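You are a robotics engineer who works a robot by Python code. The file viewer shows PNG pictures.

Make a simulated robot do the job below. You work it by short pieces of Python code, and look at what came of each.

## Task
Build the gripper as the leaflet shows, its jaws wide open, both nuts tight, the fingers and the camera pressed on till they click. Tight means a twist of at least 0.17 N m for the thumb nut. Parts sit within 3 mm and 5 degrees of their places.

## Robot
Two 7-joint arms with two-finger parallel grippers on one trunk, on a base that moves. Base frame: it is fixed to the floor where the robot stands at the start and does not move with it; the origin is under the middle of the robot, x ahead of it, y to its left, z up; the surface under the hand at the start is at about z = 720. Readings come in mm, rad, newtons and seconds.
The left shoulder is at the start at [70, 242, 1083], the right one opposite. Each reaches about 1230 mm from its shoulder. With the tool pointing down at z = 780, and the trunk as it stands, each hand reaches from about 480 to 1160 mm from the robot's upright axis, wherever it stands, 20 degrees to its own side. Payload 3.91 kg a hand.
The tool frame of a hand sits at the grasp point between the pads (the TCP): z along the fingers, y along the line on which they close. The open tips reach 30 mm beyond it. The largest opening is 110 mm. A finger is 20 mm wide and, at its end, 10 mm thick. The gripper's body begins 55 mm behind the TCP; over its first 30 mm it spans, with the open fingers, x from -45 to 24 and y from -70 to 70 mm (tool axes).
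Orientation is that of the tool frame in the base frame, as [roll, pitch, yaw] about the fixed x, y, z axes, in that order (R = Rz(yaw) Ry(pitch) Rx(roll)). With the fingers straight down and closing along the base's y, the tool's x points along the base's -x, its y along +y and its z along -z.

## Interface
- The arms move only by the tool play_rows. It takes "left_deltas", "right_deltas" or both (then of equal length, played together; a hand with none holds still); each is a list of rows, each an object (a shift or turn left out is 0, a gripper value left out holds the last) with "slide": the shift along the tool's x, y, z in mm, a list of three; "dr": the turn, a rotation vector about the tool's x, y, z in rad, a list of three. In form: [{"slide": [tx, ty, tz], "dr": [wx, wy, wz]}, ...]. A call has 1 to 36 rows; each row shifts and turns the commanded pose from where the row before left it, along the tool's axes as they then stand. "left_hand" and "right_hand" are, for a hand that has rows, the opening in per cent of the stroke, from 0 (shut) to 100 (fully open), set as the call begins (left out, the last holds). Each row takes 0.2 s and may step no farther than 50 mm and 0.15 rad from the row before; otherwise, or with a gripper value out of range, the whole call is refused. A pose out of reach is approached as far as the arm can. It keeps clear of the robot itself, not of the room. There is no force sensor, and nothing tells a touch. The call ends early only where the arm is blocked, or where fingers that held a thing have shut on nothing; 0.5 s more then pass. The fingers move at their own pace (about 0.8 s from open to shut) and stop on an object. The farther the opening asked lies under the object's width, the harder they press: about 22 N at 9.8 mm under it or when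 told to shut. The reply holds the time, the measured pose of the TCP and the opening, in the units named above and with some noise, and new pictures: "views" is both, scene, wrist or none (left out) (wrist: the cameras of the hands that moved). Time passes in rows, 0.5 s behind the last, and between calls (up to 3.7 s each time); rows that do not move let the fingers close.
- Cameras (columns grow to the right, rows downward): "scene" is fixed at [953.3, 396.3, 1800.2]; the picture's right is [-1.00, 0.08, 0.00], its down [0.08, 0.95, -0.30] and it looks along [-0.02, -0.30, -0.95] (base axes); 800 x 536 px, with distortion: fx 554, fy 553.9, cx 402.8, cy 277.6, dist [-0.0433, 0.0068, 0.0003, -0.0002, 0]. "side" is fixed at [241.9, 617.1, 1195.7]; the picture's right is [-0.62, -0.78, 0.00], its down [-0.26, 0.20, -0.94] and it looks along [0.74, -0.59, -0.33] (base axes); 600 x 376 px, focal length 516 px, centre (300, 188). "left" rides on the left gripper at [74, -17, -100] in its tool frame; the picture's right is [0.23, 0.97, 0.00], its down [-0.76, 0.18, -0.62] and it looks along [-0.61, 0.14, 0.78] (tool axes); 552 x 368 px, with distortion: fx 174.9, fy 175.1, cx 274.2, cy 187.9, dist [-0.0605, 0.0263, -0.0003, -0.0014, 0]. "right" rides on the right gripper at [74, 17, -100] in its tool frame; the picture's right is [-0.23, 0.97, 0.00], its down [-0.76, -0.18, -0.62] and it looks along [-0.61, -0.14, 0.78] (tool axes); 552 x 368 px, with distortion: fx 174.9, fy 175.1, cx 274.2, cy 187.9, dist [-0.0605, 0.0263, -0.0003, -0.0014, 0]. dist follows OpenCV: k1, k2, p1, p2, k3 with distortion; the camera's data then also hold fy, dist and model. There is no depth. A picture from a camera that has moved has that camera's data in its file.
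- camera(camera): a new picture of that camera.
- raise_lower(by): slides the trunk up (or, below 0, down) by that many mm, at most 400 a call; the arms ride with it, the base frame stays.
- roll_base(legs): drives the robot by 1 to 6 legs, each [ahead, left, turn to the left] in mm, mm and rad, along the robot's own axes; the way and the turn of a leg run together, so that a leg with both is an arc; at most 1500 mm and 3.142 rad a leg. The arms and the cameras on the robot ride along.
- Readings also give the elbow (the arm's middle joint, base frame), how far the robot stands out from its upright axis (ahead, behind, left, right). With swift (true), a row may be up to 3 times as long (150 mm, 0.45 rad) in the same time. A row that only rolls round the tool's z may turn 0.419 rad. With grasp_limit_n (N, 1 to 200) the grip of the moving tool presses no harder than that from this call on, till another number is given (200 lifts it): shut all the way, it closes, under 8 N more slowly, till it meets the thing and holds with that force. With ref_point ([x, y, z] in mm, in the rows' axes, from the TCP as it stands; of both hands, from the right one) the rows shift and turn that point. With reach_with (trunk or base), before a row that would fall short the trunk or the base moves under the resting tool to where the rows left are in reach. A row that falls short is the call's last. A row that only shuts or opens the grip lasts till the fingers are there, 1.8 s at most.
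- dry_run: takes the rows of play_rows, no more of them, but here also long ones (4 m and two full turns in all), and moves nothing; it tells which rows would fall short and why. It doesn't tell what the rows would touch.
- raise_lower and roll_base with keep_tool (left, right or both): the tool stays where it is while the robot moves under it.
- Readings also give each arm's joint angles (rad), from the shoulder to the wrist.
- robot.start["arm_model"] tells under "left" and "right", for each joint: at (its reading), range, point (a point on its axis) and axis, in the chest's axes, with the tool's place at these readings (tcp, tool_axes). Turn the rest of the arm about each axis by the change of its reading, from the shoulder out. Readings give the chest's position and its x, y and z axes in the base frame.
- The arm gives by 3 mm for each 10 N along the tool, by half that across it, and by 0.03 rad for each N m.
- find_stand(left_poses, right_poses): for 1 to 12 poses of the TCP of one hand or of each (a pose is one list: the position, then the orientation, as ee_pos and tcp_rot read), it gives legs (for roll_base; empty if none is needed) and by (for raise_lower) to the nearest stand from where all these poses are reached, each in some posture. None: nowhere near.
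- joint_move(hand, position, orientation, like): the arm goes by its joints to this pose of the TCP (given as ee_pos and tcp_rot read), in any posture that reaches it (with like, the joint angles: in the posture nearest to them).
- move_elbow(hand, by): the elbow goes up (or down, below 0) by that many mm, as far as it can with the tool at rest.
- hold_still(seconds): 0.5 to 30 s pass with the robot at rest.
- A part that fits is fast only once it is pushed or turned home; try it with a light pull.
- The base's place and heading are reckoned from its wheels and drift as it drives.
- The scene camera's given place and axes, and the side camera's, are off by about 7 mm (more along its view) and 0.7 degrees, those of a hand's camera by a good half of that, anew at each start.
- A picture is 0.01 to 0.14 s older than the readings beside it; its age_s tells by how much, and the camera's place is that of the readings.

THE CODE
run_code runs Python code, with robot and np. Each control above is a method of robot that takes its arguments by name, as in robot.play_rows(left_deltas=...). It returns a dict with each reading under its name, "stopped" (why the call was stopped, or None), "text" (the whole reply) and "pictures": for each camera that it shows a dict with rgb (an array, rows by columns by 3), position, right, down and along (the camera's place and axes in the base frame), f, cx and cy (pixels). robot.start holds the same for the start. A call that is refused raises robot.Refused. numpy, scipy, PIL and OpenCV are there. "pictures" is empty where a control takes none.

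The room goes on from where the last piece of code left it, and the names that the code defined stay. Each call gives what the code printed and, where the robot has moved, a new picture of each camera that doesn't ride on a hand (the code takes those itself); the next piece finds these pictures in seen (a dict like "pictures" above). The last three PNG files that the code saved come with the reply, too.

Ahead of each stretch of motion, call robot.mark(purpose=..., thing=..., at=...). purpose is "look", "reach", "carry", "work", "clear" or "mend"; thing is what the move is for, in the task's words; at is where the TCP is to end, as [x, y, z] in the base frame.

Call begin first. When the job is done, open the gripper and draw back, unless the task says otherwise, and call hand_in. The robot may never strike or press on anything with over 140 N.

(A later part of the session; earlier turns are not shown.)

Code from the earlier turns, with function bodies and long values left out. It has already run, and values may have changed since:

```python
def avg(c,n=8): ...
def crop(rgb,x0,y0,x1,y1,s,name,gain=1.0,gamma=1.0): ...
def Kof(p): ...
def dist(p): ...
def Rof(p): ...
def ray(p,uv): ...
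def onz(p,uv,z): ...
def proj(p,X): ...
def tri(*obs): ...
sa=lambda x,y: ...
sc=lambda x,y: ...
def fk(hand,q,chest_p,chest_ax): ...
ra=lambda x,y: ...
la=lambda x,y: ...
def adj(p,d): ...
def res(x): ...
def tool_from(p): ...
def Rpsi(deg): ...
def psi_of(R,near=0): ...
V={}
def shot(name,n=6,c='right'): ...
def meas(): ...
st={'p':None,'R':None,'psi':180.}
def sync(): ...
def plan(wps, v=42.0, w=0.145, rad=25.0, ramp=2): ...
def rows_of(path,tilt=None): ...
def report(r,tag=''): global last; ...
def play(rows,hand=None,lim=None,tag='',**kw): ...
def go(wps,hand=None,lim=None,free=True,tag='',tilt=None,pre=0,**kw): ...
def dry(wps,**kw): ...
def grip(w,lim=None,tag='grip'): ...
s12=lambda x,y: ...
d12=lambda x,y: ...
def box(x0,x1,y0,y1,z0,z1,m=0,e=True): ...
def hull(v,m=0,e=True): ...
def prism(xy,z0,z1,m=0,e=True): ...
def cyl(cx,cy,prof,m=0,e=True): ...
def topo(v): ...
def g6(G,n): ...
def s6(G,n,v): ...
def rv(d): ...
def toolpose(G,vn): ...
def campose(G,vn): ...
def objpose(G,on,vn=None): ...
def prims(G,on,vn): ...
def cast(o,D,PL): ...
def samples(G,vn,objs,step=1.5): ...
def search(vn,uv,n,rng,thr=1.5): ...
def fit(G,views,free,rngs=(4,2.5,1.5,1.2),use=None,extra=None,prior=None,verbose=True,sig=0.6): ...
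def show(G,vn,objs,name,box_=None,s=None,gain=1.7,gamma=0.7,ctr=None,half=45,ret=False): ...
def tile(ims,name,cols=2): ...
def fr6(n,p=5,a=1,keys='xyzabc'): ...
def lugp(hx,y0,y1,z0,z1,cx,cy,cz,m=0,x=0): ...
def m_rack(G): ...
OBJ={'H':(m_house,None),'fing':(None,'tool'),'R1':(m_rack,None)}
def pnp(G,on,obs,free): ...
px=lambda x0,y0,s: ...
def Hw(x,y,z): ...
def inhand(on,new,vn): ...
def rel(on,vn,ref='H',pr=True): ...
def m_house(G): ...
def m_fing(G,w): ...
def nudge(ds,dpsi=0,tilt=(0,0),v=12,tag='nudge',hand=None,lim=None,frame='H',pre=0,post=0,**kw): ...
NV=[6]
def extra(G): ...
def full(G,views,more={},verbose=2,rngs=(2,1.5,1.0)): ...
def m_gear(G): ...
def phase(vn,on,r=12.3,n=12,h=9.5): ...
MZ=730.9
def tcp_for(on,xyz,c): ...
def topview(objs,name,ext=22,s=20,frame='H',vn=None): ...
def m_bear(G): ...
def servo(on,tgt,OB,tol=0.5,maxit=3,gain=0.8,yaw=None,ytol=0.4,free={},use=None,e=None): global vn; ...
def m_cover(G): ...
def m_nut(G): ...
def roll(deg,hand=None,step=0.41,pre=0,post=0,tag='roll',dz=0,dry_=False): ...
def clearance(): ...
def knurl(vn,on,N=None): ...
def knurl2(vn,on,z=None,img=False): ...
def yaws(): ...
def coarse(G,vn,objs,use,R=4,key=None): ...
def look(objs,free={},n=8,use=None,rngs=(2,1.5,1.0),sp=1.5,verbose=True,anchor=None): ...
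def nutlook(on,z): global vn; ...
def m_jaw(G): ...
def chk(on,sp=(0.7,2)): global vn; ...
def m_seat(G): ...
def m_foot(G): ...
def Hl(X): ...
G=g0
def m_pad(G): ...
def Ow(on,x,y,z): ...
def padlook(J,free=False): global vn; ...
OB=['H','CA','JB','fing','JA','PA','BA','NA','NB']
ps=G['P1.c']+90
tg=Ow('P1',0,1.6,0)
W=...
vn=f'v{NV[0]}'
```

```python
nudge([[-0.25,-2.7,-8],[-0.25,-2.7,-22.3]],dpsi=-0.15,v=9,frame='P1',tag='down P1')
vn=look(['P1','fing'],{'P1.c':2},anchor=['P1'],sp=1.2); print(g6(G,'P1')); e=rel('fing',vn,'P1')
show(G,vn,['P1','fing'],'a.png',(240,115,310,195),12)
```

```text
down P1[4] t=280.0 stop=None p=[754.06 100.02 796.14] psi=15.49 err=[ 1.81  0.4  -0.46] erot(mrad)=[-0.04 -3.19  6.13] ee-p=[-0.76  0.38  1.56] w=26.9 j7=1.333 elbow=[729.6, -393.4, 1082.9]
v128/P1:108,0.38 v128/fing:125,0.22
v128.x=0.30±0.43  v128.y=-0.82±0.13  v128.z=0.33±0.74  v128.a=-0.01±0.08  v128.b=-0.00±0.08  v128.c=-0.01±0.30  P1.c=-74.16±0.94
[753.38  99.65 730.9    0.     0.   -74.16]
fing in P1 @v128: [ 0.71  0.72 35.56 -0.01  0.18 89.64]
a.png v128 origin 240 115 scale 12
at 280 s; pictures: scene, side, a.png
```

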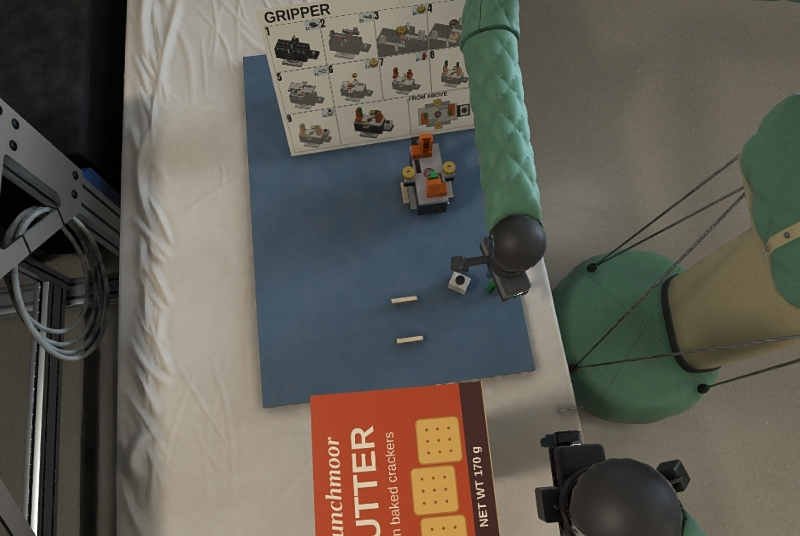

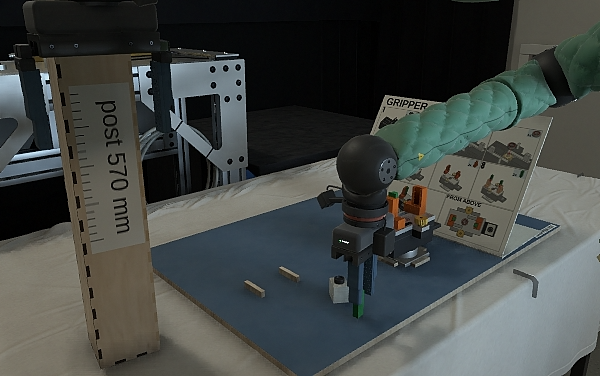

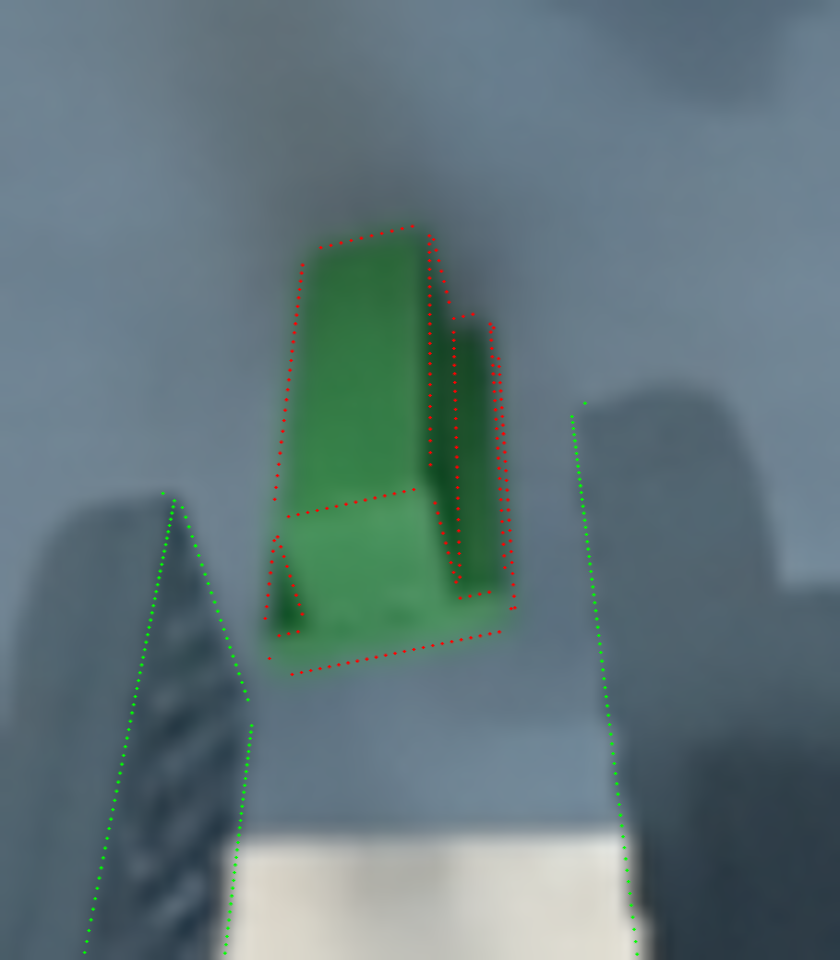

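```python
nudge([-0.6,0.5,0],dpsi=0.3,v=2,frame='P1',hand=0,post=3,tag='grip P1')
NV[0]+=1; vn2=f'v{NV[0]}'; shot(vn2,10)
OBJ['TQ']=(m_pad,'tool'); s6(G,'TQ',[-1.2,0,-35.5,0,0,-90])
fit(G,{vn2:['TQ','fing']},{**fr6('TQ',1.2,2),'TQ.z':.6},rngs=(2,1.5,1))
vn=vn2; print(g6(G,'TQ'))
show(G,vn,['TQ','fing'],'a.png',(240,115,310,195),12)
```

```text
grip P1[1] t=280.9 stop=None p=[753.43 100.86 798.21] psi=15.69 err=[0.86 0.53 1.61] erot(mrad)=[-0.56  2.49  7.97] ee-p=[ 0.07 -0.66  0.59] w=16.1 j7=1.332 elbow=[729.6, -393.4, 1082.9]
v129/TQ:85,0.36 v129/fing:118,0.33
TQ.x=-1.66±0.35  TQ.y=0.37±0.21  TQ.z=-35.56±0.56  TQ.a=-0.18±0.46  TQ.b=0.34±0.32  TQ.c=-90.33±1.02
[ -1.66   0.37 -35.56  -0.18   0.34 -90.33]
a.png v129 origin 240 115 scale 12
at 281 s; pictures: scene, side, a.png
```

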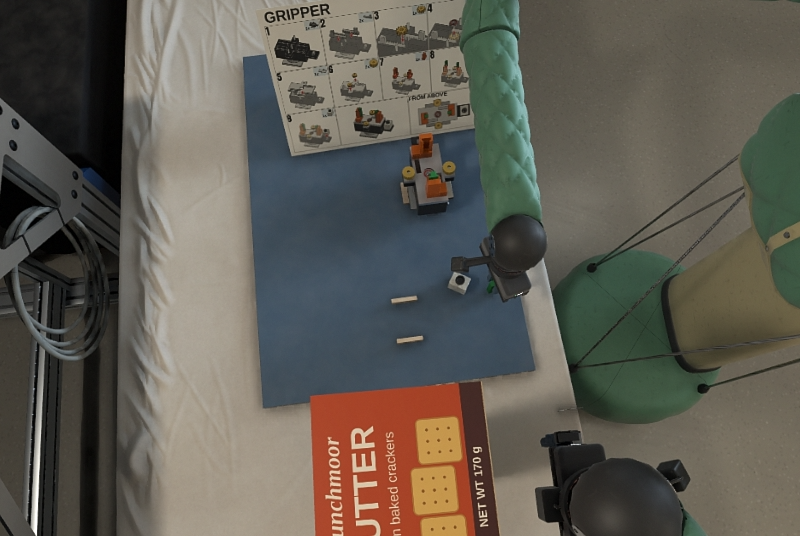

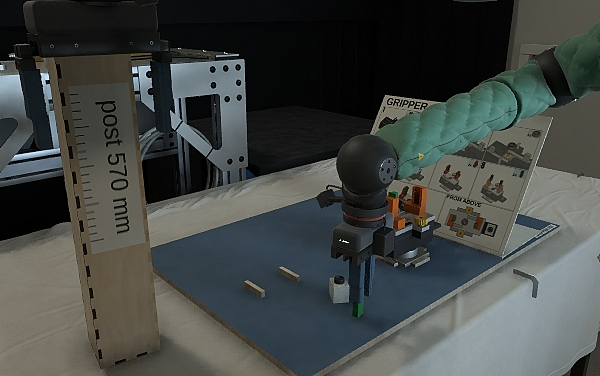

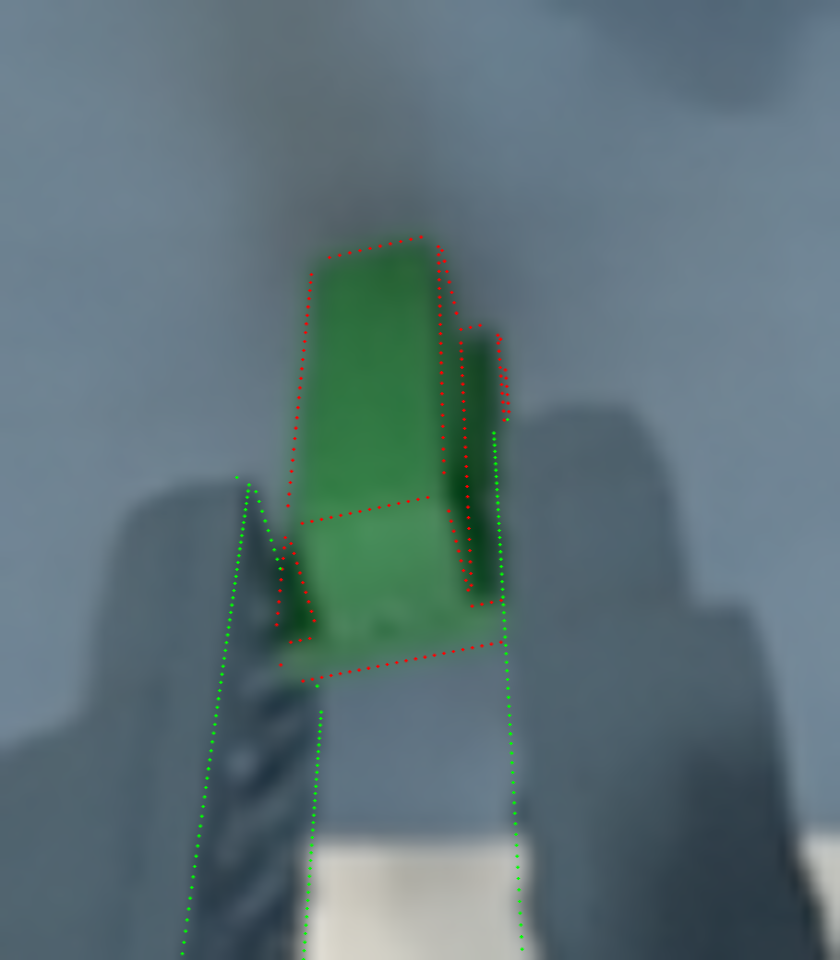

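```python
TP_old=g6(G,'TP').copy(); s6(G,'TP',g6(G,'TQ')); G['JB.z']=8.4
tp,ps=tcp_for('TP',[G['JB.x'],G['JB.y']+1.3,G['JB.z']+62.5],0); print(tp,ps)
W=[(st['p']+[0,0,70],st['psi']),(np.array([790,10,955.]),45),(np.r_[tp[:2],958],ps),(tp,ps)]
dry(W,ramp=3)
for q in plan(W,ramp=3): print(q)
```

```text
[ 868.18 -166.1   937.78] 94.2188808373266
15 every row is in reach
[752.57 100.33 806.44  16.14]
[752.57 100.33 826.13  16.14]
[753.19  98.84 855.53  16.62]
[761.2   79.51 886.98  22.79]
[771.3   55.13 910.83  30.58]
[781.4   30.76 934.69  38.37]
[792.13   5.42 952.11  46.16]
[804.21 -22.01 955.55  53.95]
[816.58 -49.87 956.02  61.73]
[828.95 -77.73 956.49  69.52]
[ 841.32 -105.6   956.97   77.31]
[ 853.69 -133.46  957.44   85.1 ]
[ 862.97 -154.36  956.98   90.94]
[ 868.18 -166.1   947.63   94.22]
[ 868.18 -166.1   937.78   94.22]
at 281 s; pictures: scene, side
```

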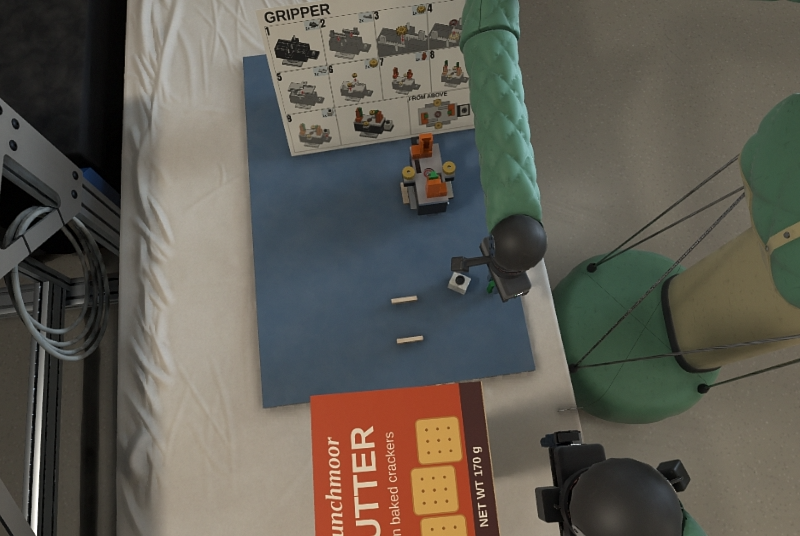

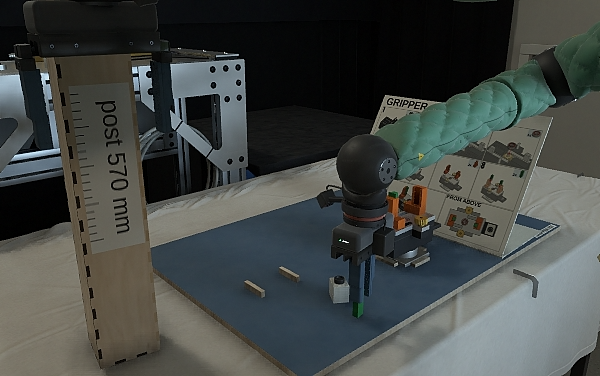

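```python
robot.mark(purpose='carry',thing='second pad',at=[float(tp[0]),float(tp[1]),float(tp[2]-41)])
go(W,free=False,ramp=3,tag='carry P1'); print('clear',clearance())
e=padlook('JB',True); print(g6(G,vn),g6(G,'JB'))
show(G,vn,OB+['TP'],'a.png',(200,60,350,210),7)
crop(V[vn]['f32'],240,115,310,195,12,'b.png',1.5,0.8)
```

```text
carry P1[15] t=284.5 stop=None p=[ 865.06 -166.25  938.68] psi=93.86 err=[-3.11 -0.15  0.89] erot(mrad)=[-5.68  3.03  6.29] ee-p=[0.74 0.85 1.42] w=16.1 j7=-0.536 elbow=[602.7, -584.2, 1242.6]
clear 200.48386290344732
TP in JB @v130: [-2.47  1.58 63.55  0.09 -0.36 -0.12]
   cmd bottom z 62.50 in hand [ -1.66   0.37 -35.56  -0.18   0.34 -90.33]
[ 0.28  0.35  0.16 -0.1  -0.18  0.09] [ -0.55 -44.43   8.4   -0.2    0.2   -0.15]
a.png v130 origin 200 60 scale 7
at 285 s; pictures: scene, side, a.png, b.png
```

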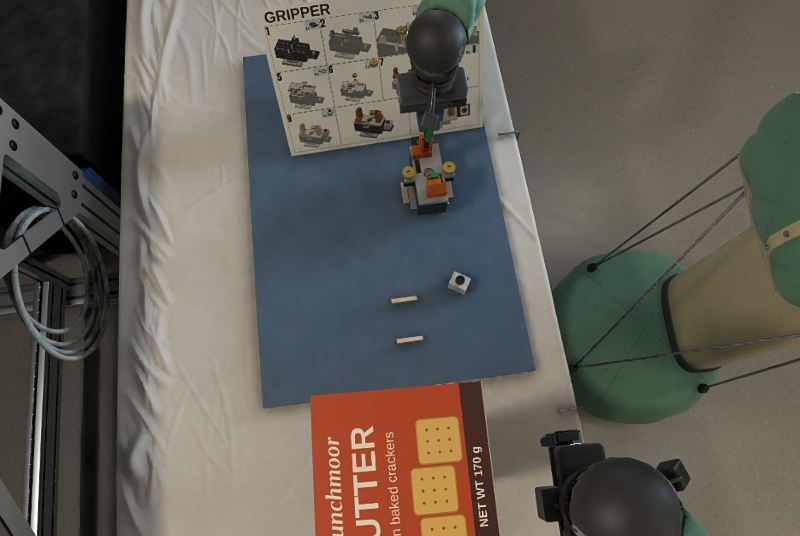

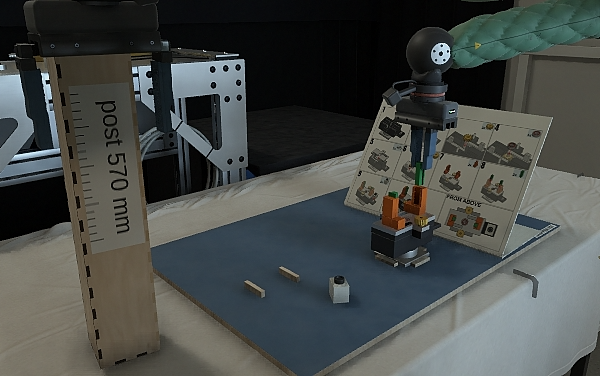

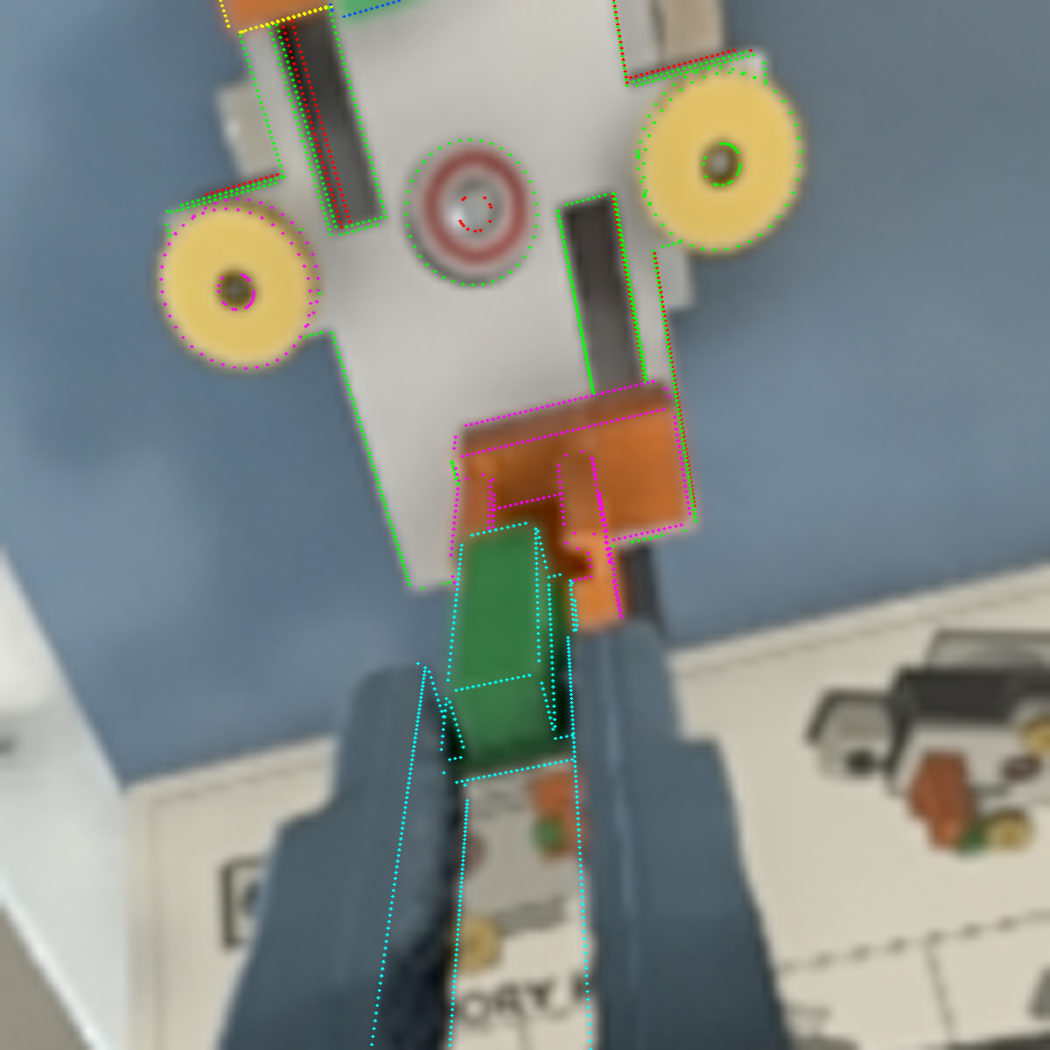

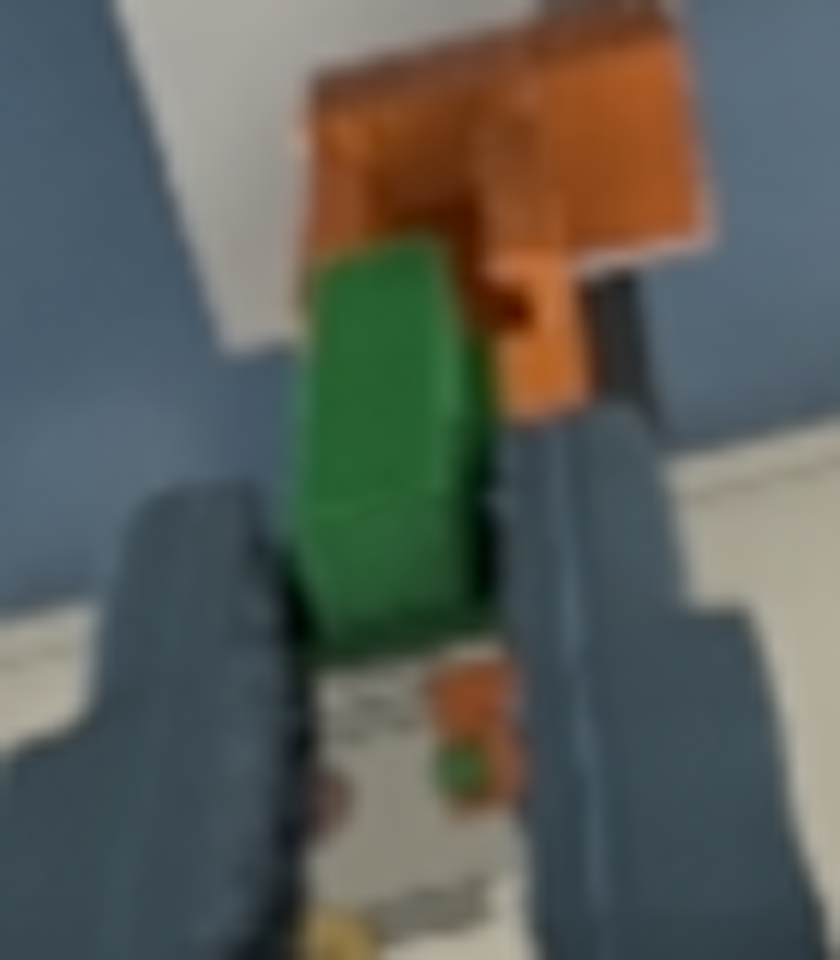

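```python
OB=['H','CA','JB','fing','JA','PA','BA','NA','NB','TP']
vn=look(OB,{**fr6('TP',0.7,2),'JB.y':.3,'JB.x':.3},rngs=(2,1.5,1)); e=rel('TP',vn,'JB'); print(g6(G,'TP'))
show(G,vn,OB,'a.png',(240,105,320,195),11)
```

```text
v131/H:120,0.43 v131/CA:375,0.34 v131/JB:128,0.36 v131/fing:102,0.40 v131/JA:144,0.34 v131/PA:43,0.36 v131/NA:74,0.28 v131/NB:75,0.25 v131/TP:79,0.42
v131.x=0.44±0.15  v131.y=0.36±0.11  v131.z=0.23±0.21  v131.a=-0.10±0.06  v131.b=-0.14±0.06  v131.c=0.13±0.05  TP.x=-1.69±0.36  TP.y=0.50±0.19  TP.z=-35.75±0.63  TP.a=-0.09±0.53  TP.b=0.47±0.31  TP.c=-92.29±1.13  JB.y=-44.42±0.13  JB.x=-0.06±0.12
TP in JB @v131: [-2.98  1.52 63.43  0.2  -0.18 -2.03]
[ -1.69   0.5  -35.75  -0.09   0.47 -92.29]
a.png v131 origin 240 105 scale 11
at 285 s; pictures: a.png
```

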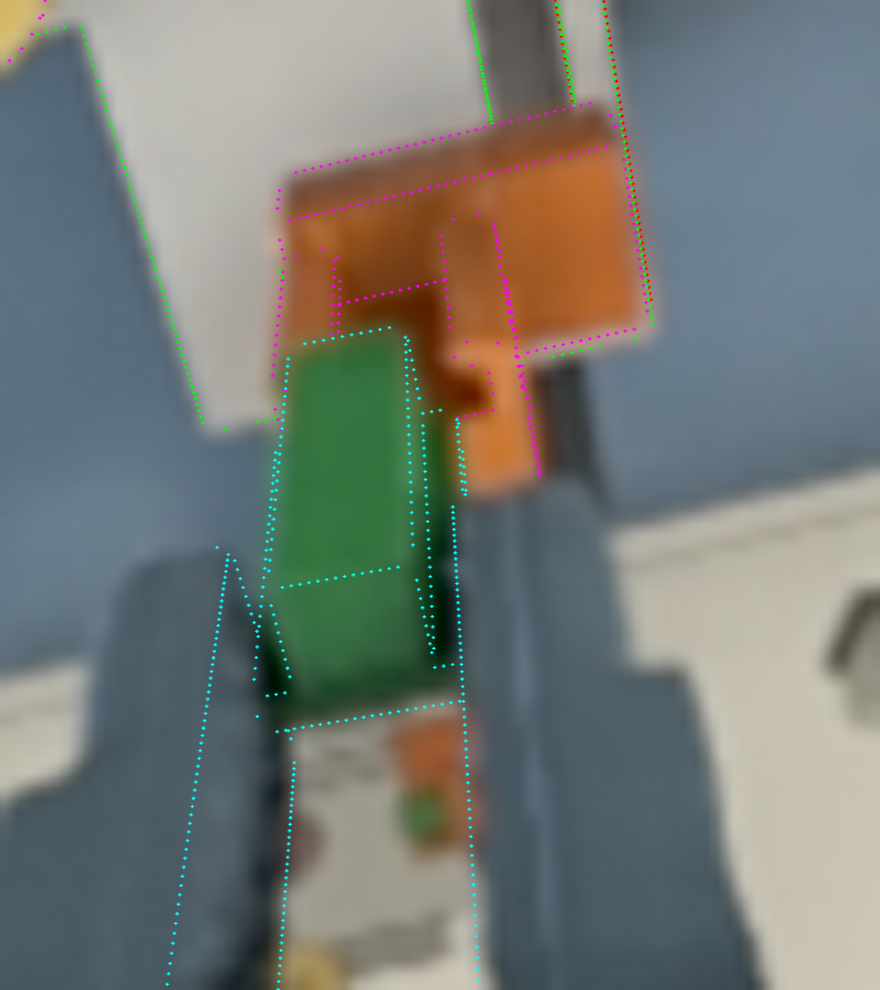

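```python
G['TP.c']=-91; G['TP.y']=0.42
nudge([2.6,-0.2,-5.0],dpsi=0.5,v=2.5,post=2,frame='JB')
vn=look(OB,{'JB.y':.3,'JB.x':.3},rngs=(2,1.5,1),verbose=False); e=rel('TP',vn,'JB'); print(g6(G,'JB'))
a=show(G,vn,OB,'a.png',(240,105,320,195),11)
crop(V[vn]['f32'],240,105,320,195,11,'b.png',1.5,0.8)
```

```text
nudge[4] t=285.8 stop=None p=[ 869.44 -165.41  933.17] psi=94.41 err=[-1.33  0.74  0.39] erot(mrad)=[-5.02  0.65  5.34] ee-p=[-1.44  0.21  0.93] w=16.1 j7=-0.552 elbow=[605.0, -581.9, 1238.8]
TP in JB @v132: [ 0.79  1.51 57.65  0.05 -0.15 -0.31]
[  0.14 -44.5    8.4   -0.2    0.2   -0.15]
a.png v132 origin 240 105 scale 11
at 286 s; pictures: scene, side, a.png, b.png
```

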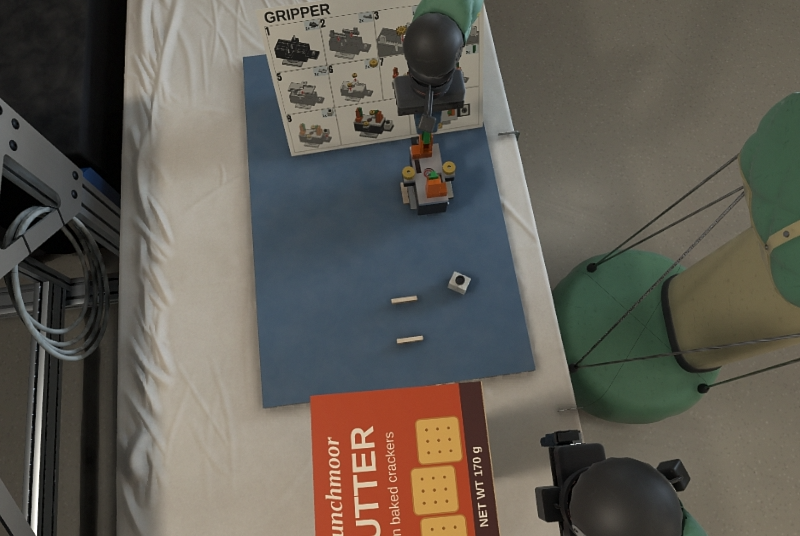

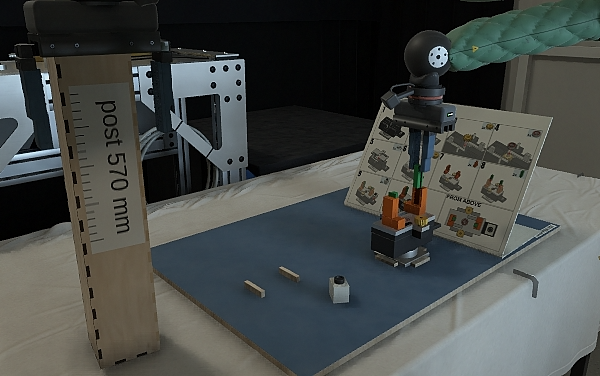

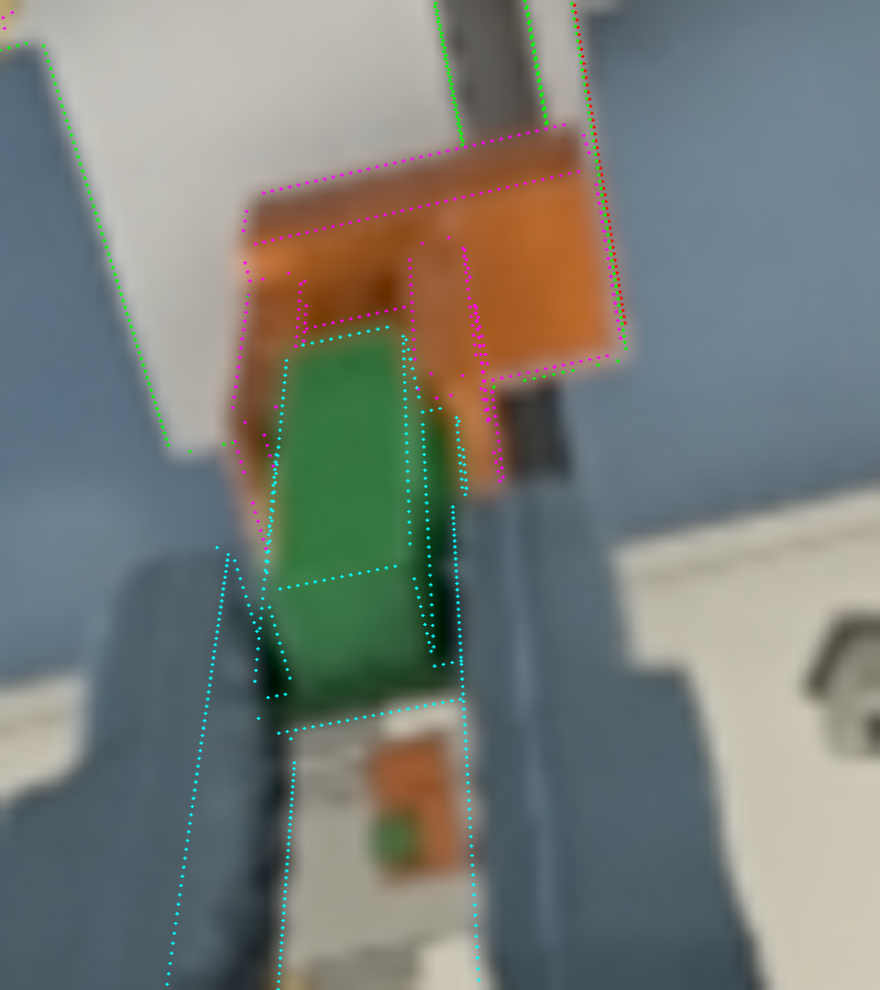

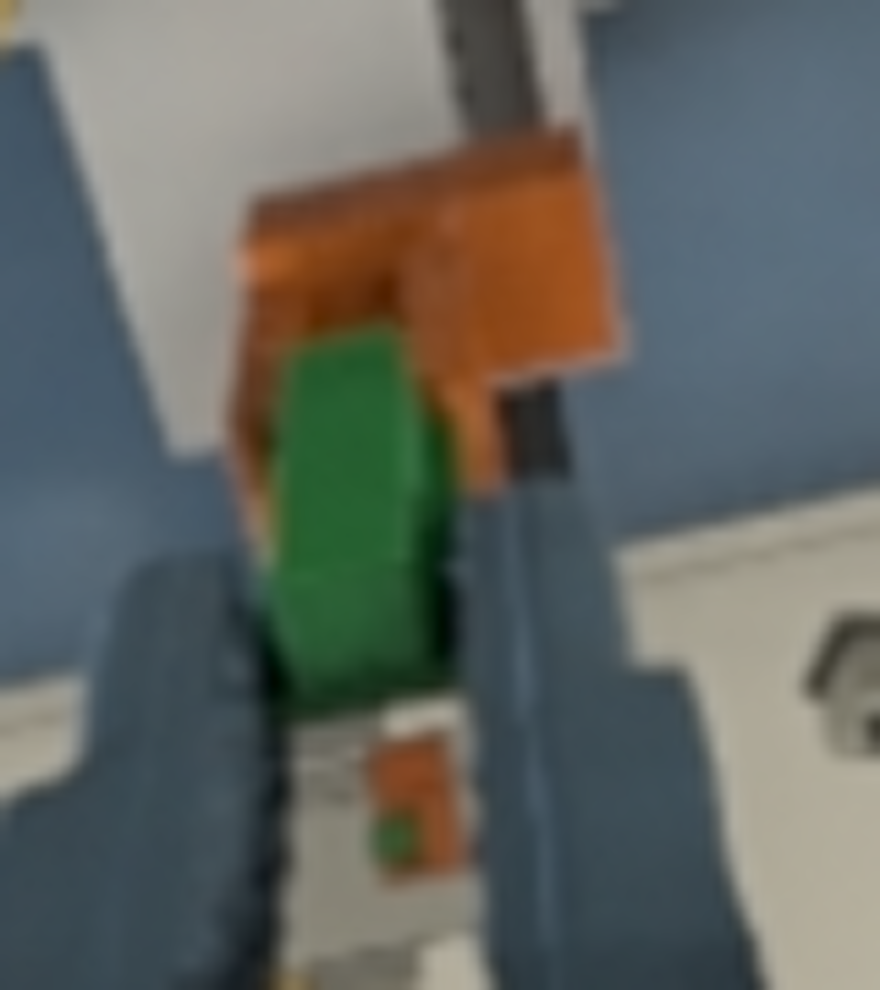

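```python
nudge([[-0.8,-0.3,-0.6],[-0.8,-0.3,-3.8]],v=1.2,post=2,frame='JB',rad=0.5)
vn=look(OB,{'JB.y':.3,'JB.x':.3},rngs=(2,1.5,1),verbose=False); e=rel('TP',vn,'JB'); print(g6(G,'JB'),'cmd',st['p'][2]-30+G['TP.z']-objpose(G,'JB')[0][2])
a=show(G,vn,OB,'a.png',(240,105,320,195),11)
crop(V[vn]['f32'],240,105,320,195,11,'b.png',1.5,0.8)
```

```text
nudge[5] t=287.3 stop=None p=[ 869.25 -165.5   929.27] psi=94.38 err=[-0.73  1.02  0.29] erot(mrad)=[-4.61  0.69  5.95] ee-p=[-0.15 -0.5  -0.17] w=16.1 j7=-0.55 elbow=[603.9, -584.6, 1231.7]
TP in JB @v133: [ 0.46  1.6  53.63  0.05 -0.11 -0.28]
[  0.   -44.48   8.4   -0.2    0.2   -0.15] cmd 53.50998143915933
a.png v133 origin 240 105 scale 11
at 287 s; pictures: scene, side, a.png, b.png
```

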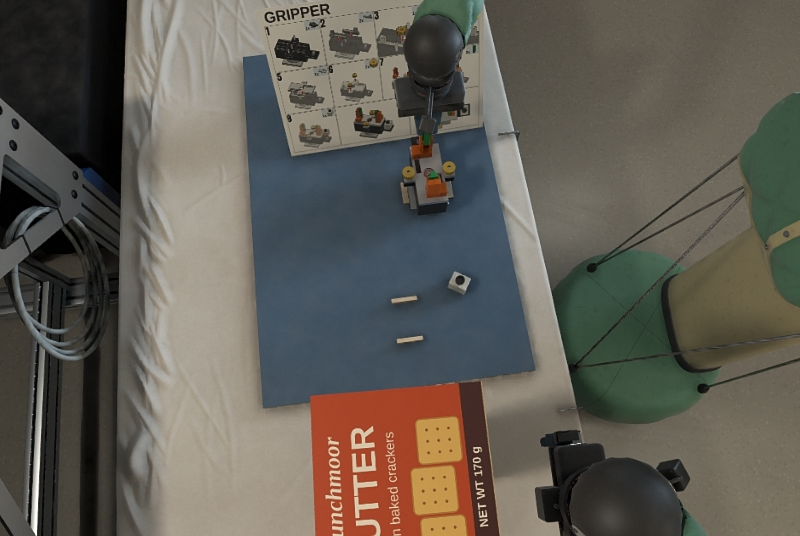

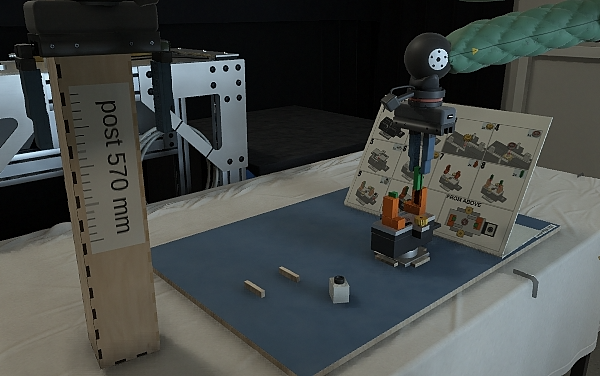

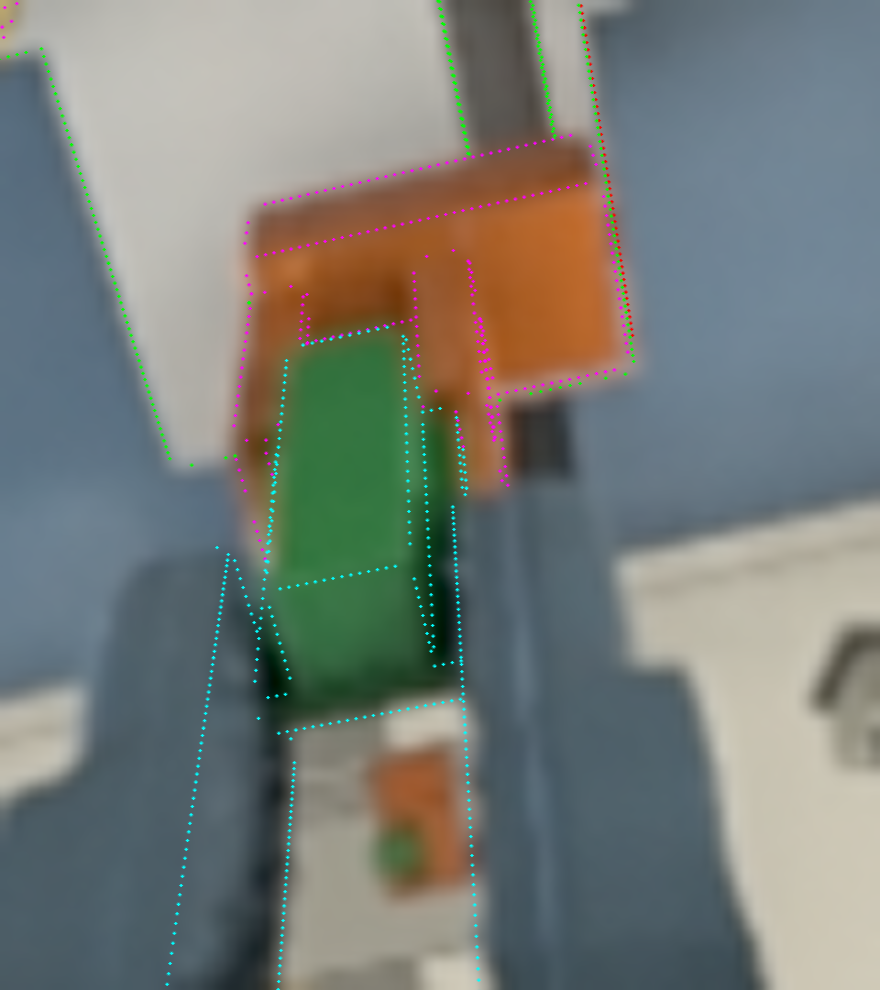

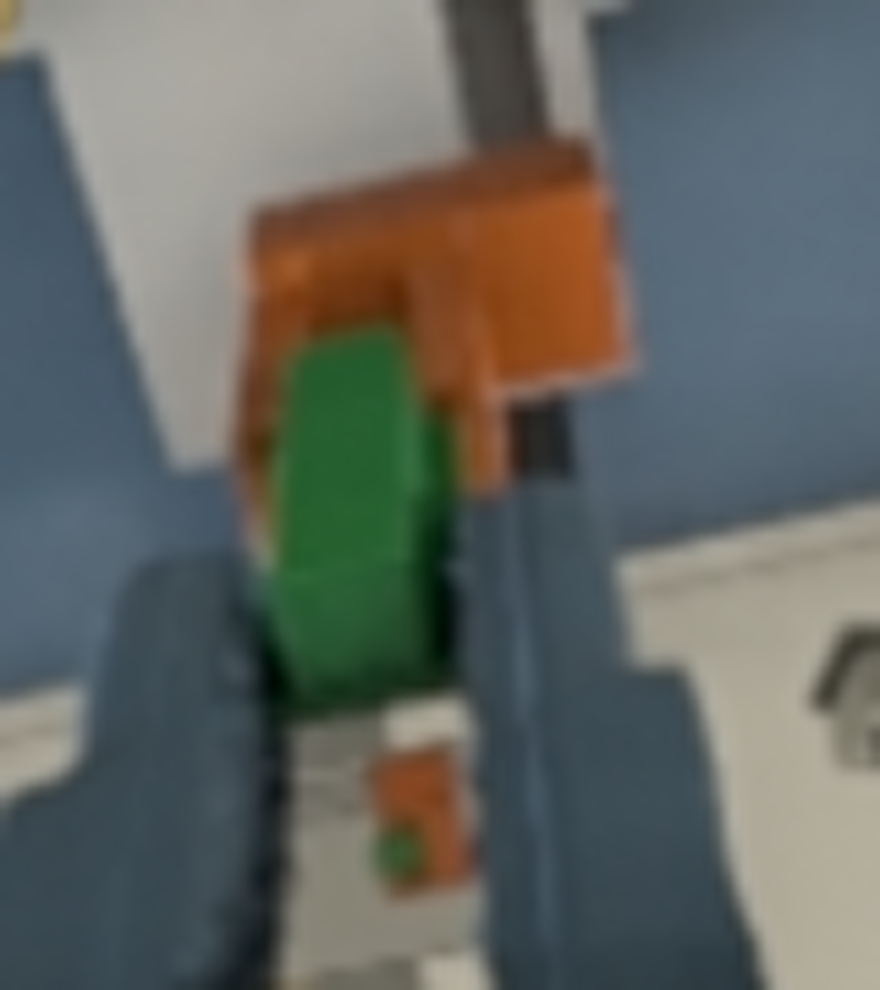

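```python
nudge([[-0.3,-1.3,0],[-0.3,-1.3,-3.2]],v=1.2,post=2,frame='JB',rad=0.4)
vn=look(OB,{'JB.y':.3,'JB.x':.3},rngs=(2,1.5,1),verbose=False); e=rel('TP',vn,'JB'); print(g6(G,'JB'),'cmd',st['p'][2]-30+G['TP.z']-objpose(G,'JB')[0][2])
a=show(G,vn,OB,'a.png',(240,105,320,195),11)
crop(V[vn]['f32'],240,105,320,195,11,'b.png',1.5,0.8)
```

```text
nudge[5] t=288.8 stop=None p=[ 868.52 -167.13  926.21] psi=94.41 err=[-1.24  0.71  0.43] erot(mrad)=[-4.85  1.39  5.33] ee-p=[-0.72 -1.17  0.39] w=16.1 j7=-0.553 elbow=[600.6, -585.4, 1233.1]
TP in JB @v134: [ 0.34  0.17 50.67  0.08 -0.15 -0.31]
[ -0.02 -45.04   8.4   -0.2    0.2   -0.15] cmd 50.31551509980716
a.png v134 origin 240 105 scale 11
at 289 s; pictures: scene, side, a.png, b.png
```

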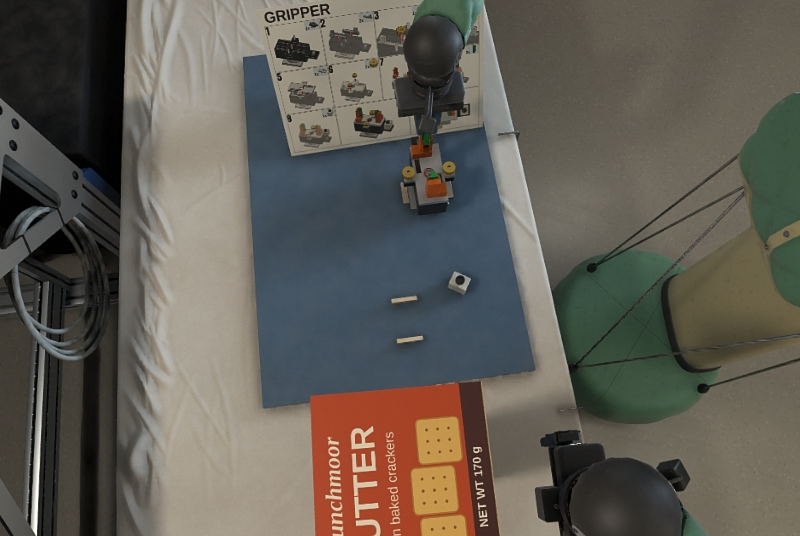

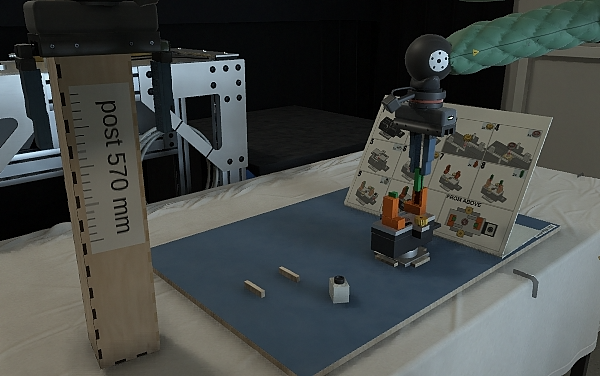

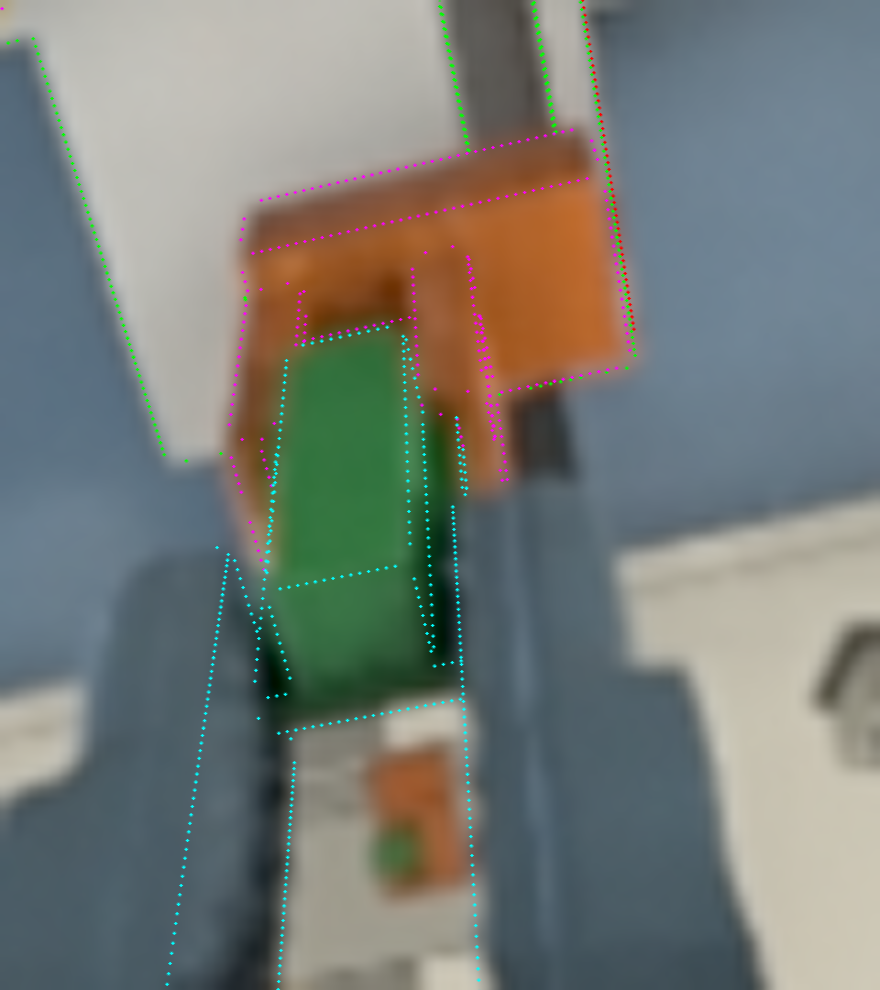

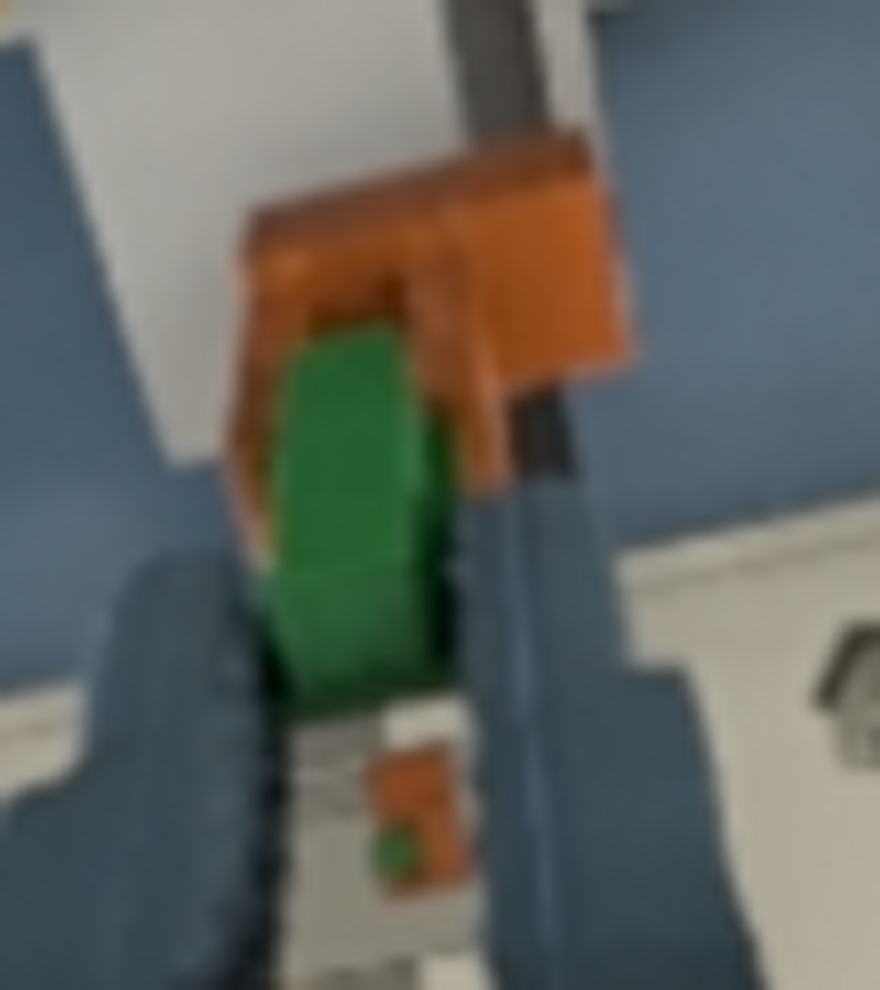

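```python
nudge([0,0,-28.3],v=5,post=1,frame='JB')
vn=look(OB,{'JB.y':.3,'JB.x':.3,'JA.y':.5,**fr6('TP',.7,2)},rngs=(2.5,1.5,1),verbose=False); e=rel('TP',vn,'JB'); print(g6(G,'JB'),g6(G,'JA'),g6(G,'TP'),'cmd',st['p'][2]-30+G['TP.z']-objpose(G,'JB')[0][2]); rel('fing',vn,'JB')
a=show(G,vn,OB,'a.png',(240,105,320,195),11)
crop(V[vn]['f32'],240,105,320,195,11,'b.png',1.5,0.8)
```

```text
nudge[7] t=290.5 stop=None p=[ 868.55 -168.45  898.13] psi=94.42 err=[-1.11 -0.5   0.64] erot(mrad)=[-2.09  0.49  5.3 ] ee-p=[ 1.65  2.25 -0.03] w=16.1 j7=-0.553 elbow=[605.2, -577.5, 1217.5]
TP in JB @v135: [ 0.33 -0.05 23.06 -0.33  0.43  0.33]
[ -0.2  -45.02   8.4   -0.2    0.2   -0.15] [ -0.26  43.67   8.16   0.2    0.63 179.78] [ -1.91   0.7  -35.66  -0.56   0.98 -90.44] cmd 22.106430219314802
fing in JB @v135: [ 0.67  1.73 58.73 -0.55 -0.23 90.78]
a.png v135 origin 240 105 scale 11
at 291 s; pictures: scene, side, a.png, b.png
```

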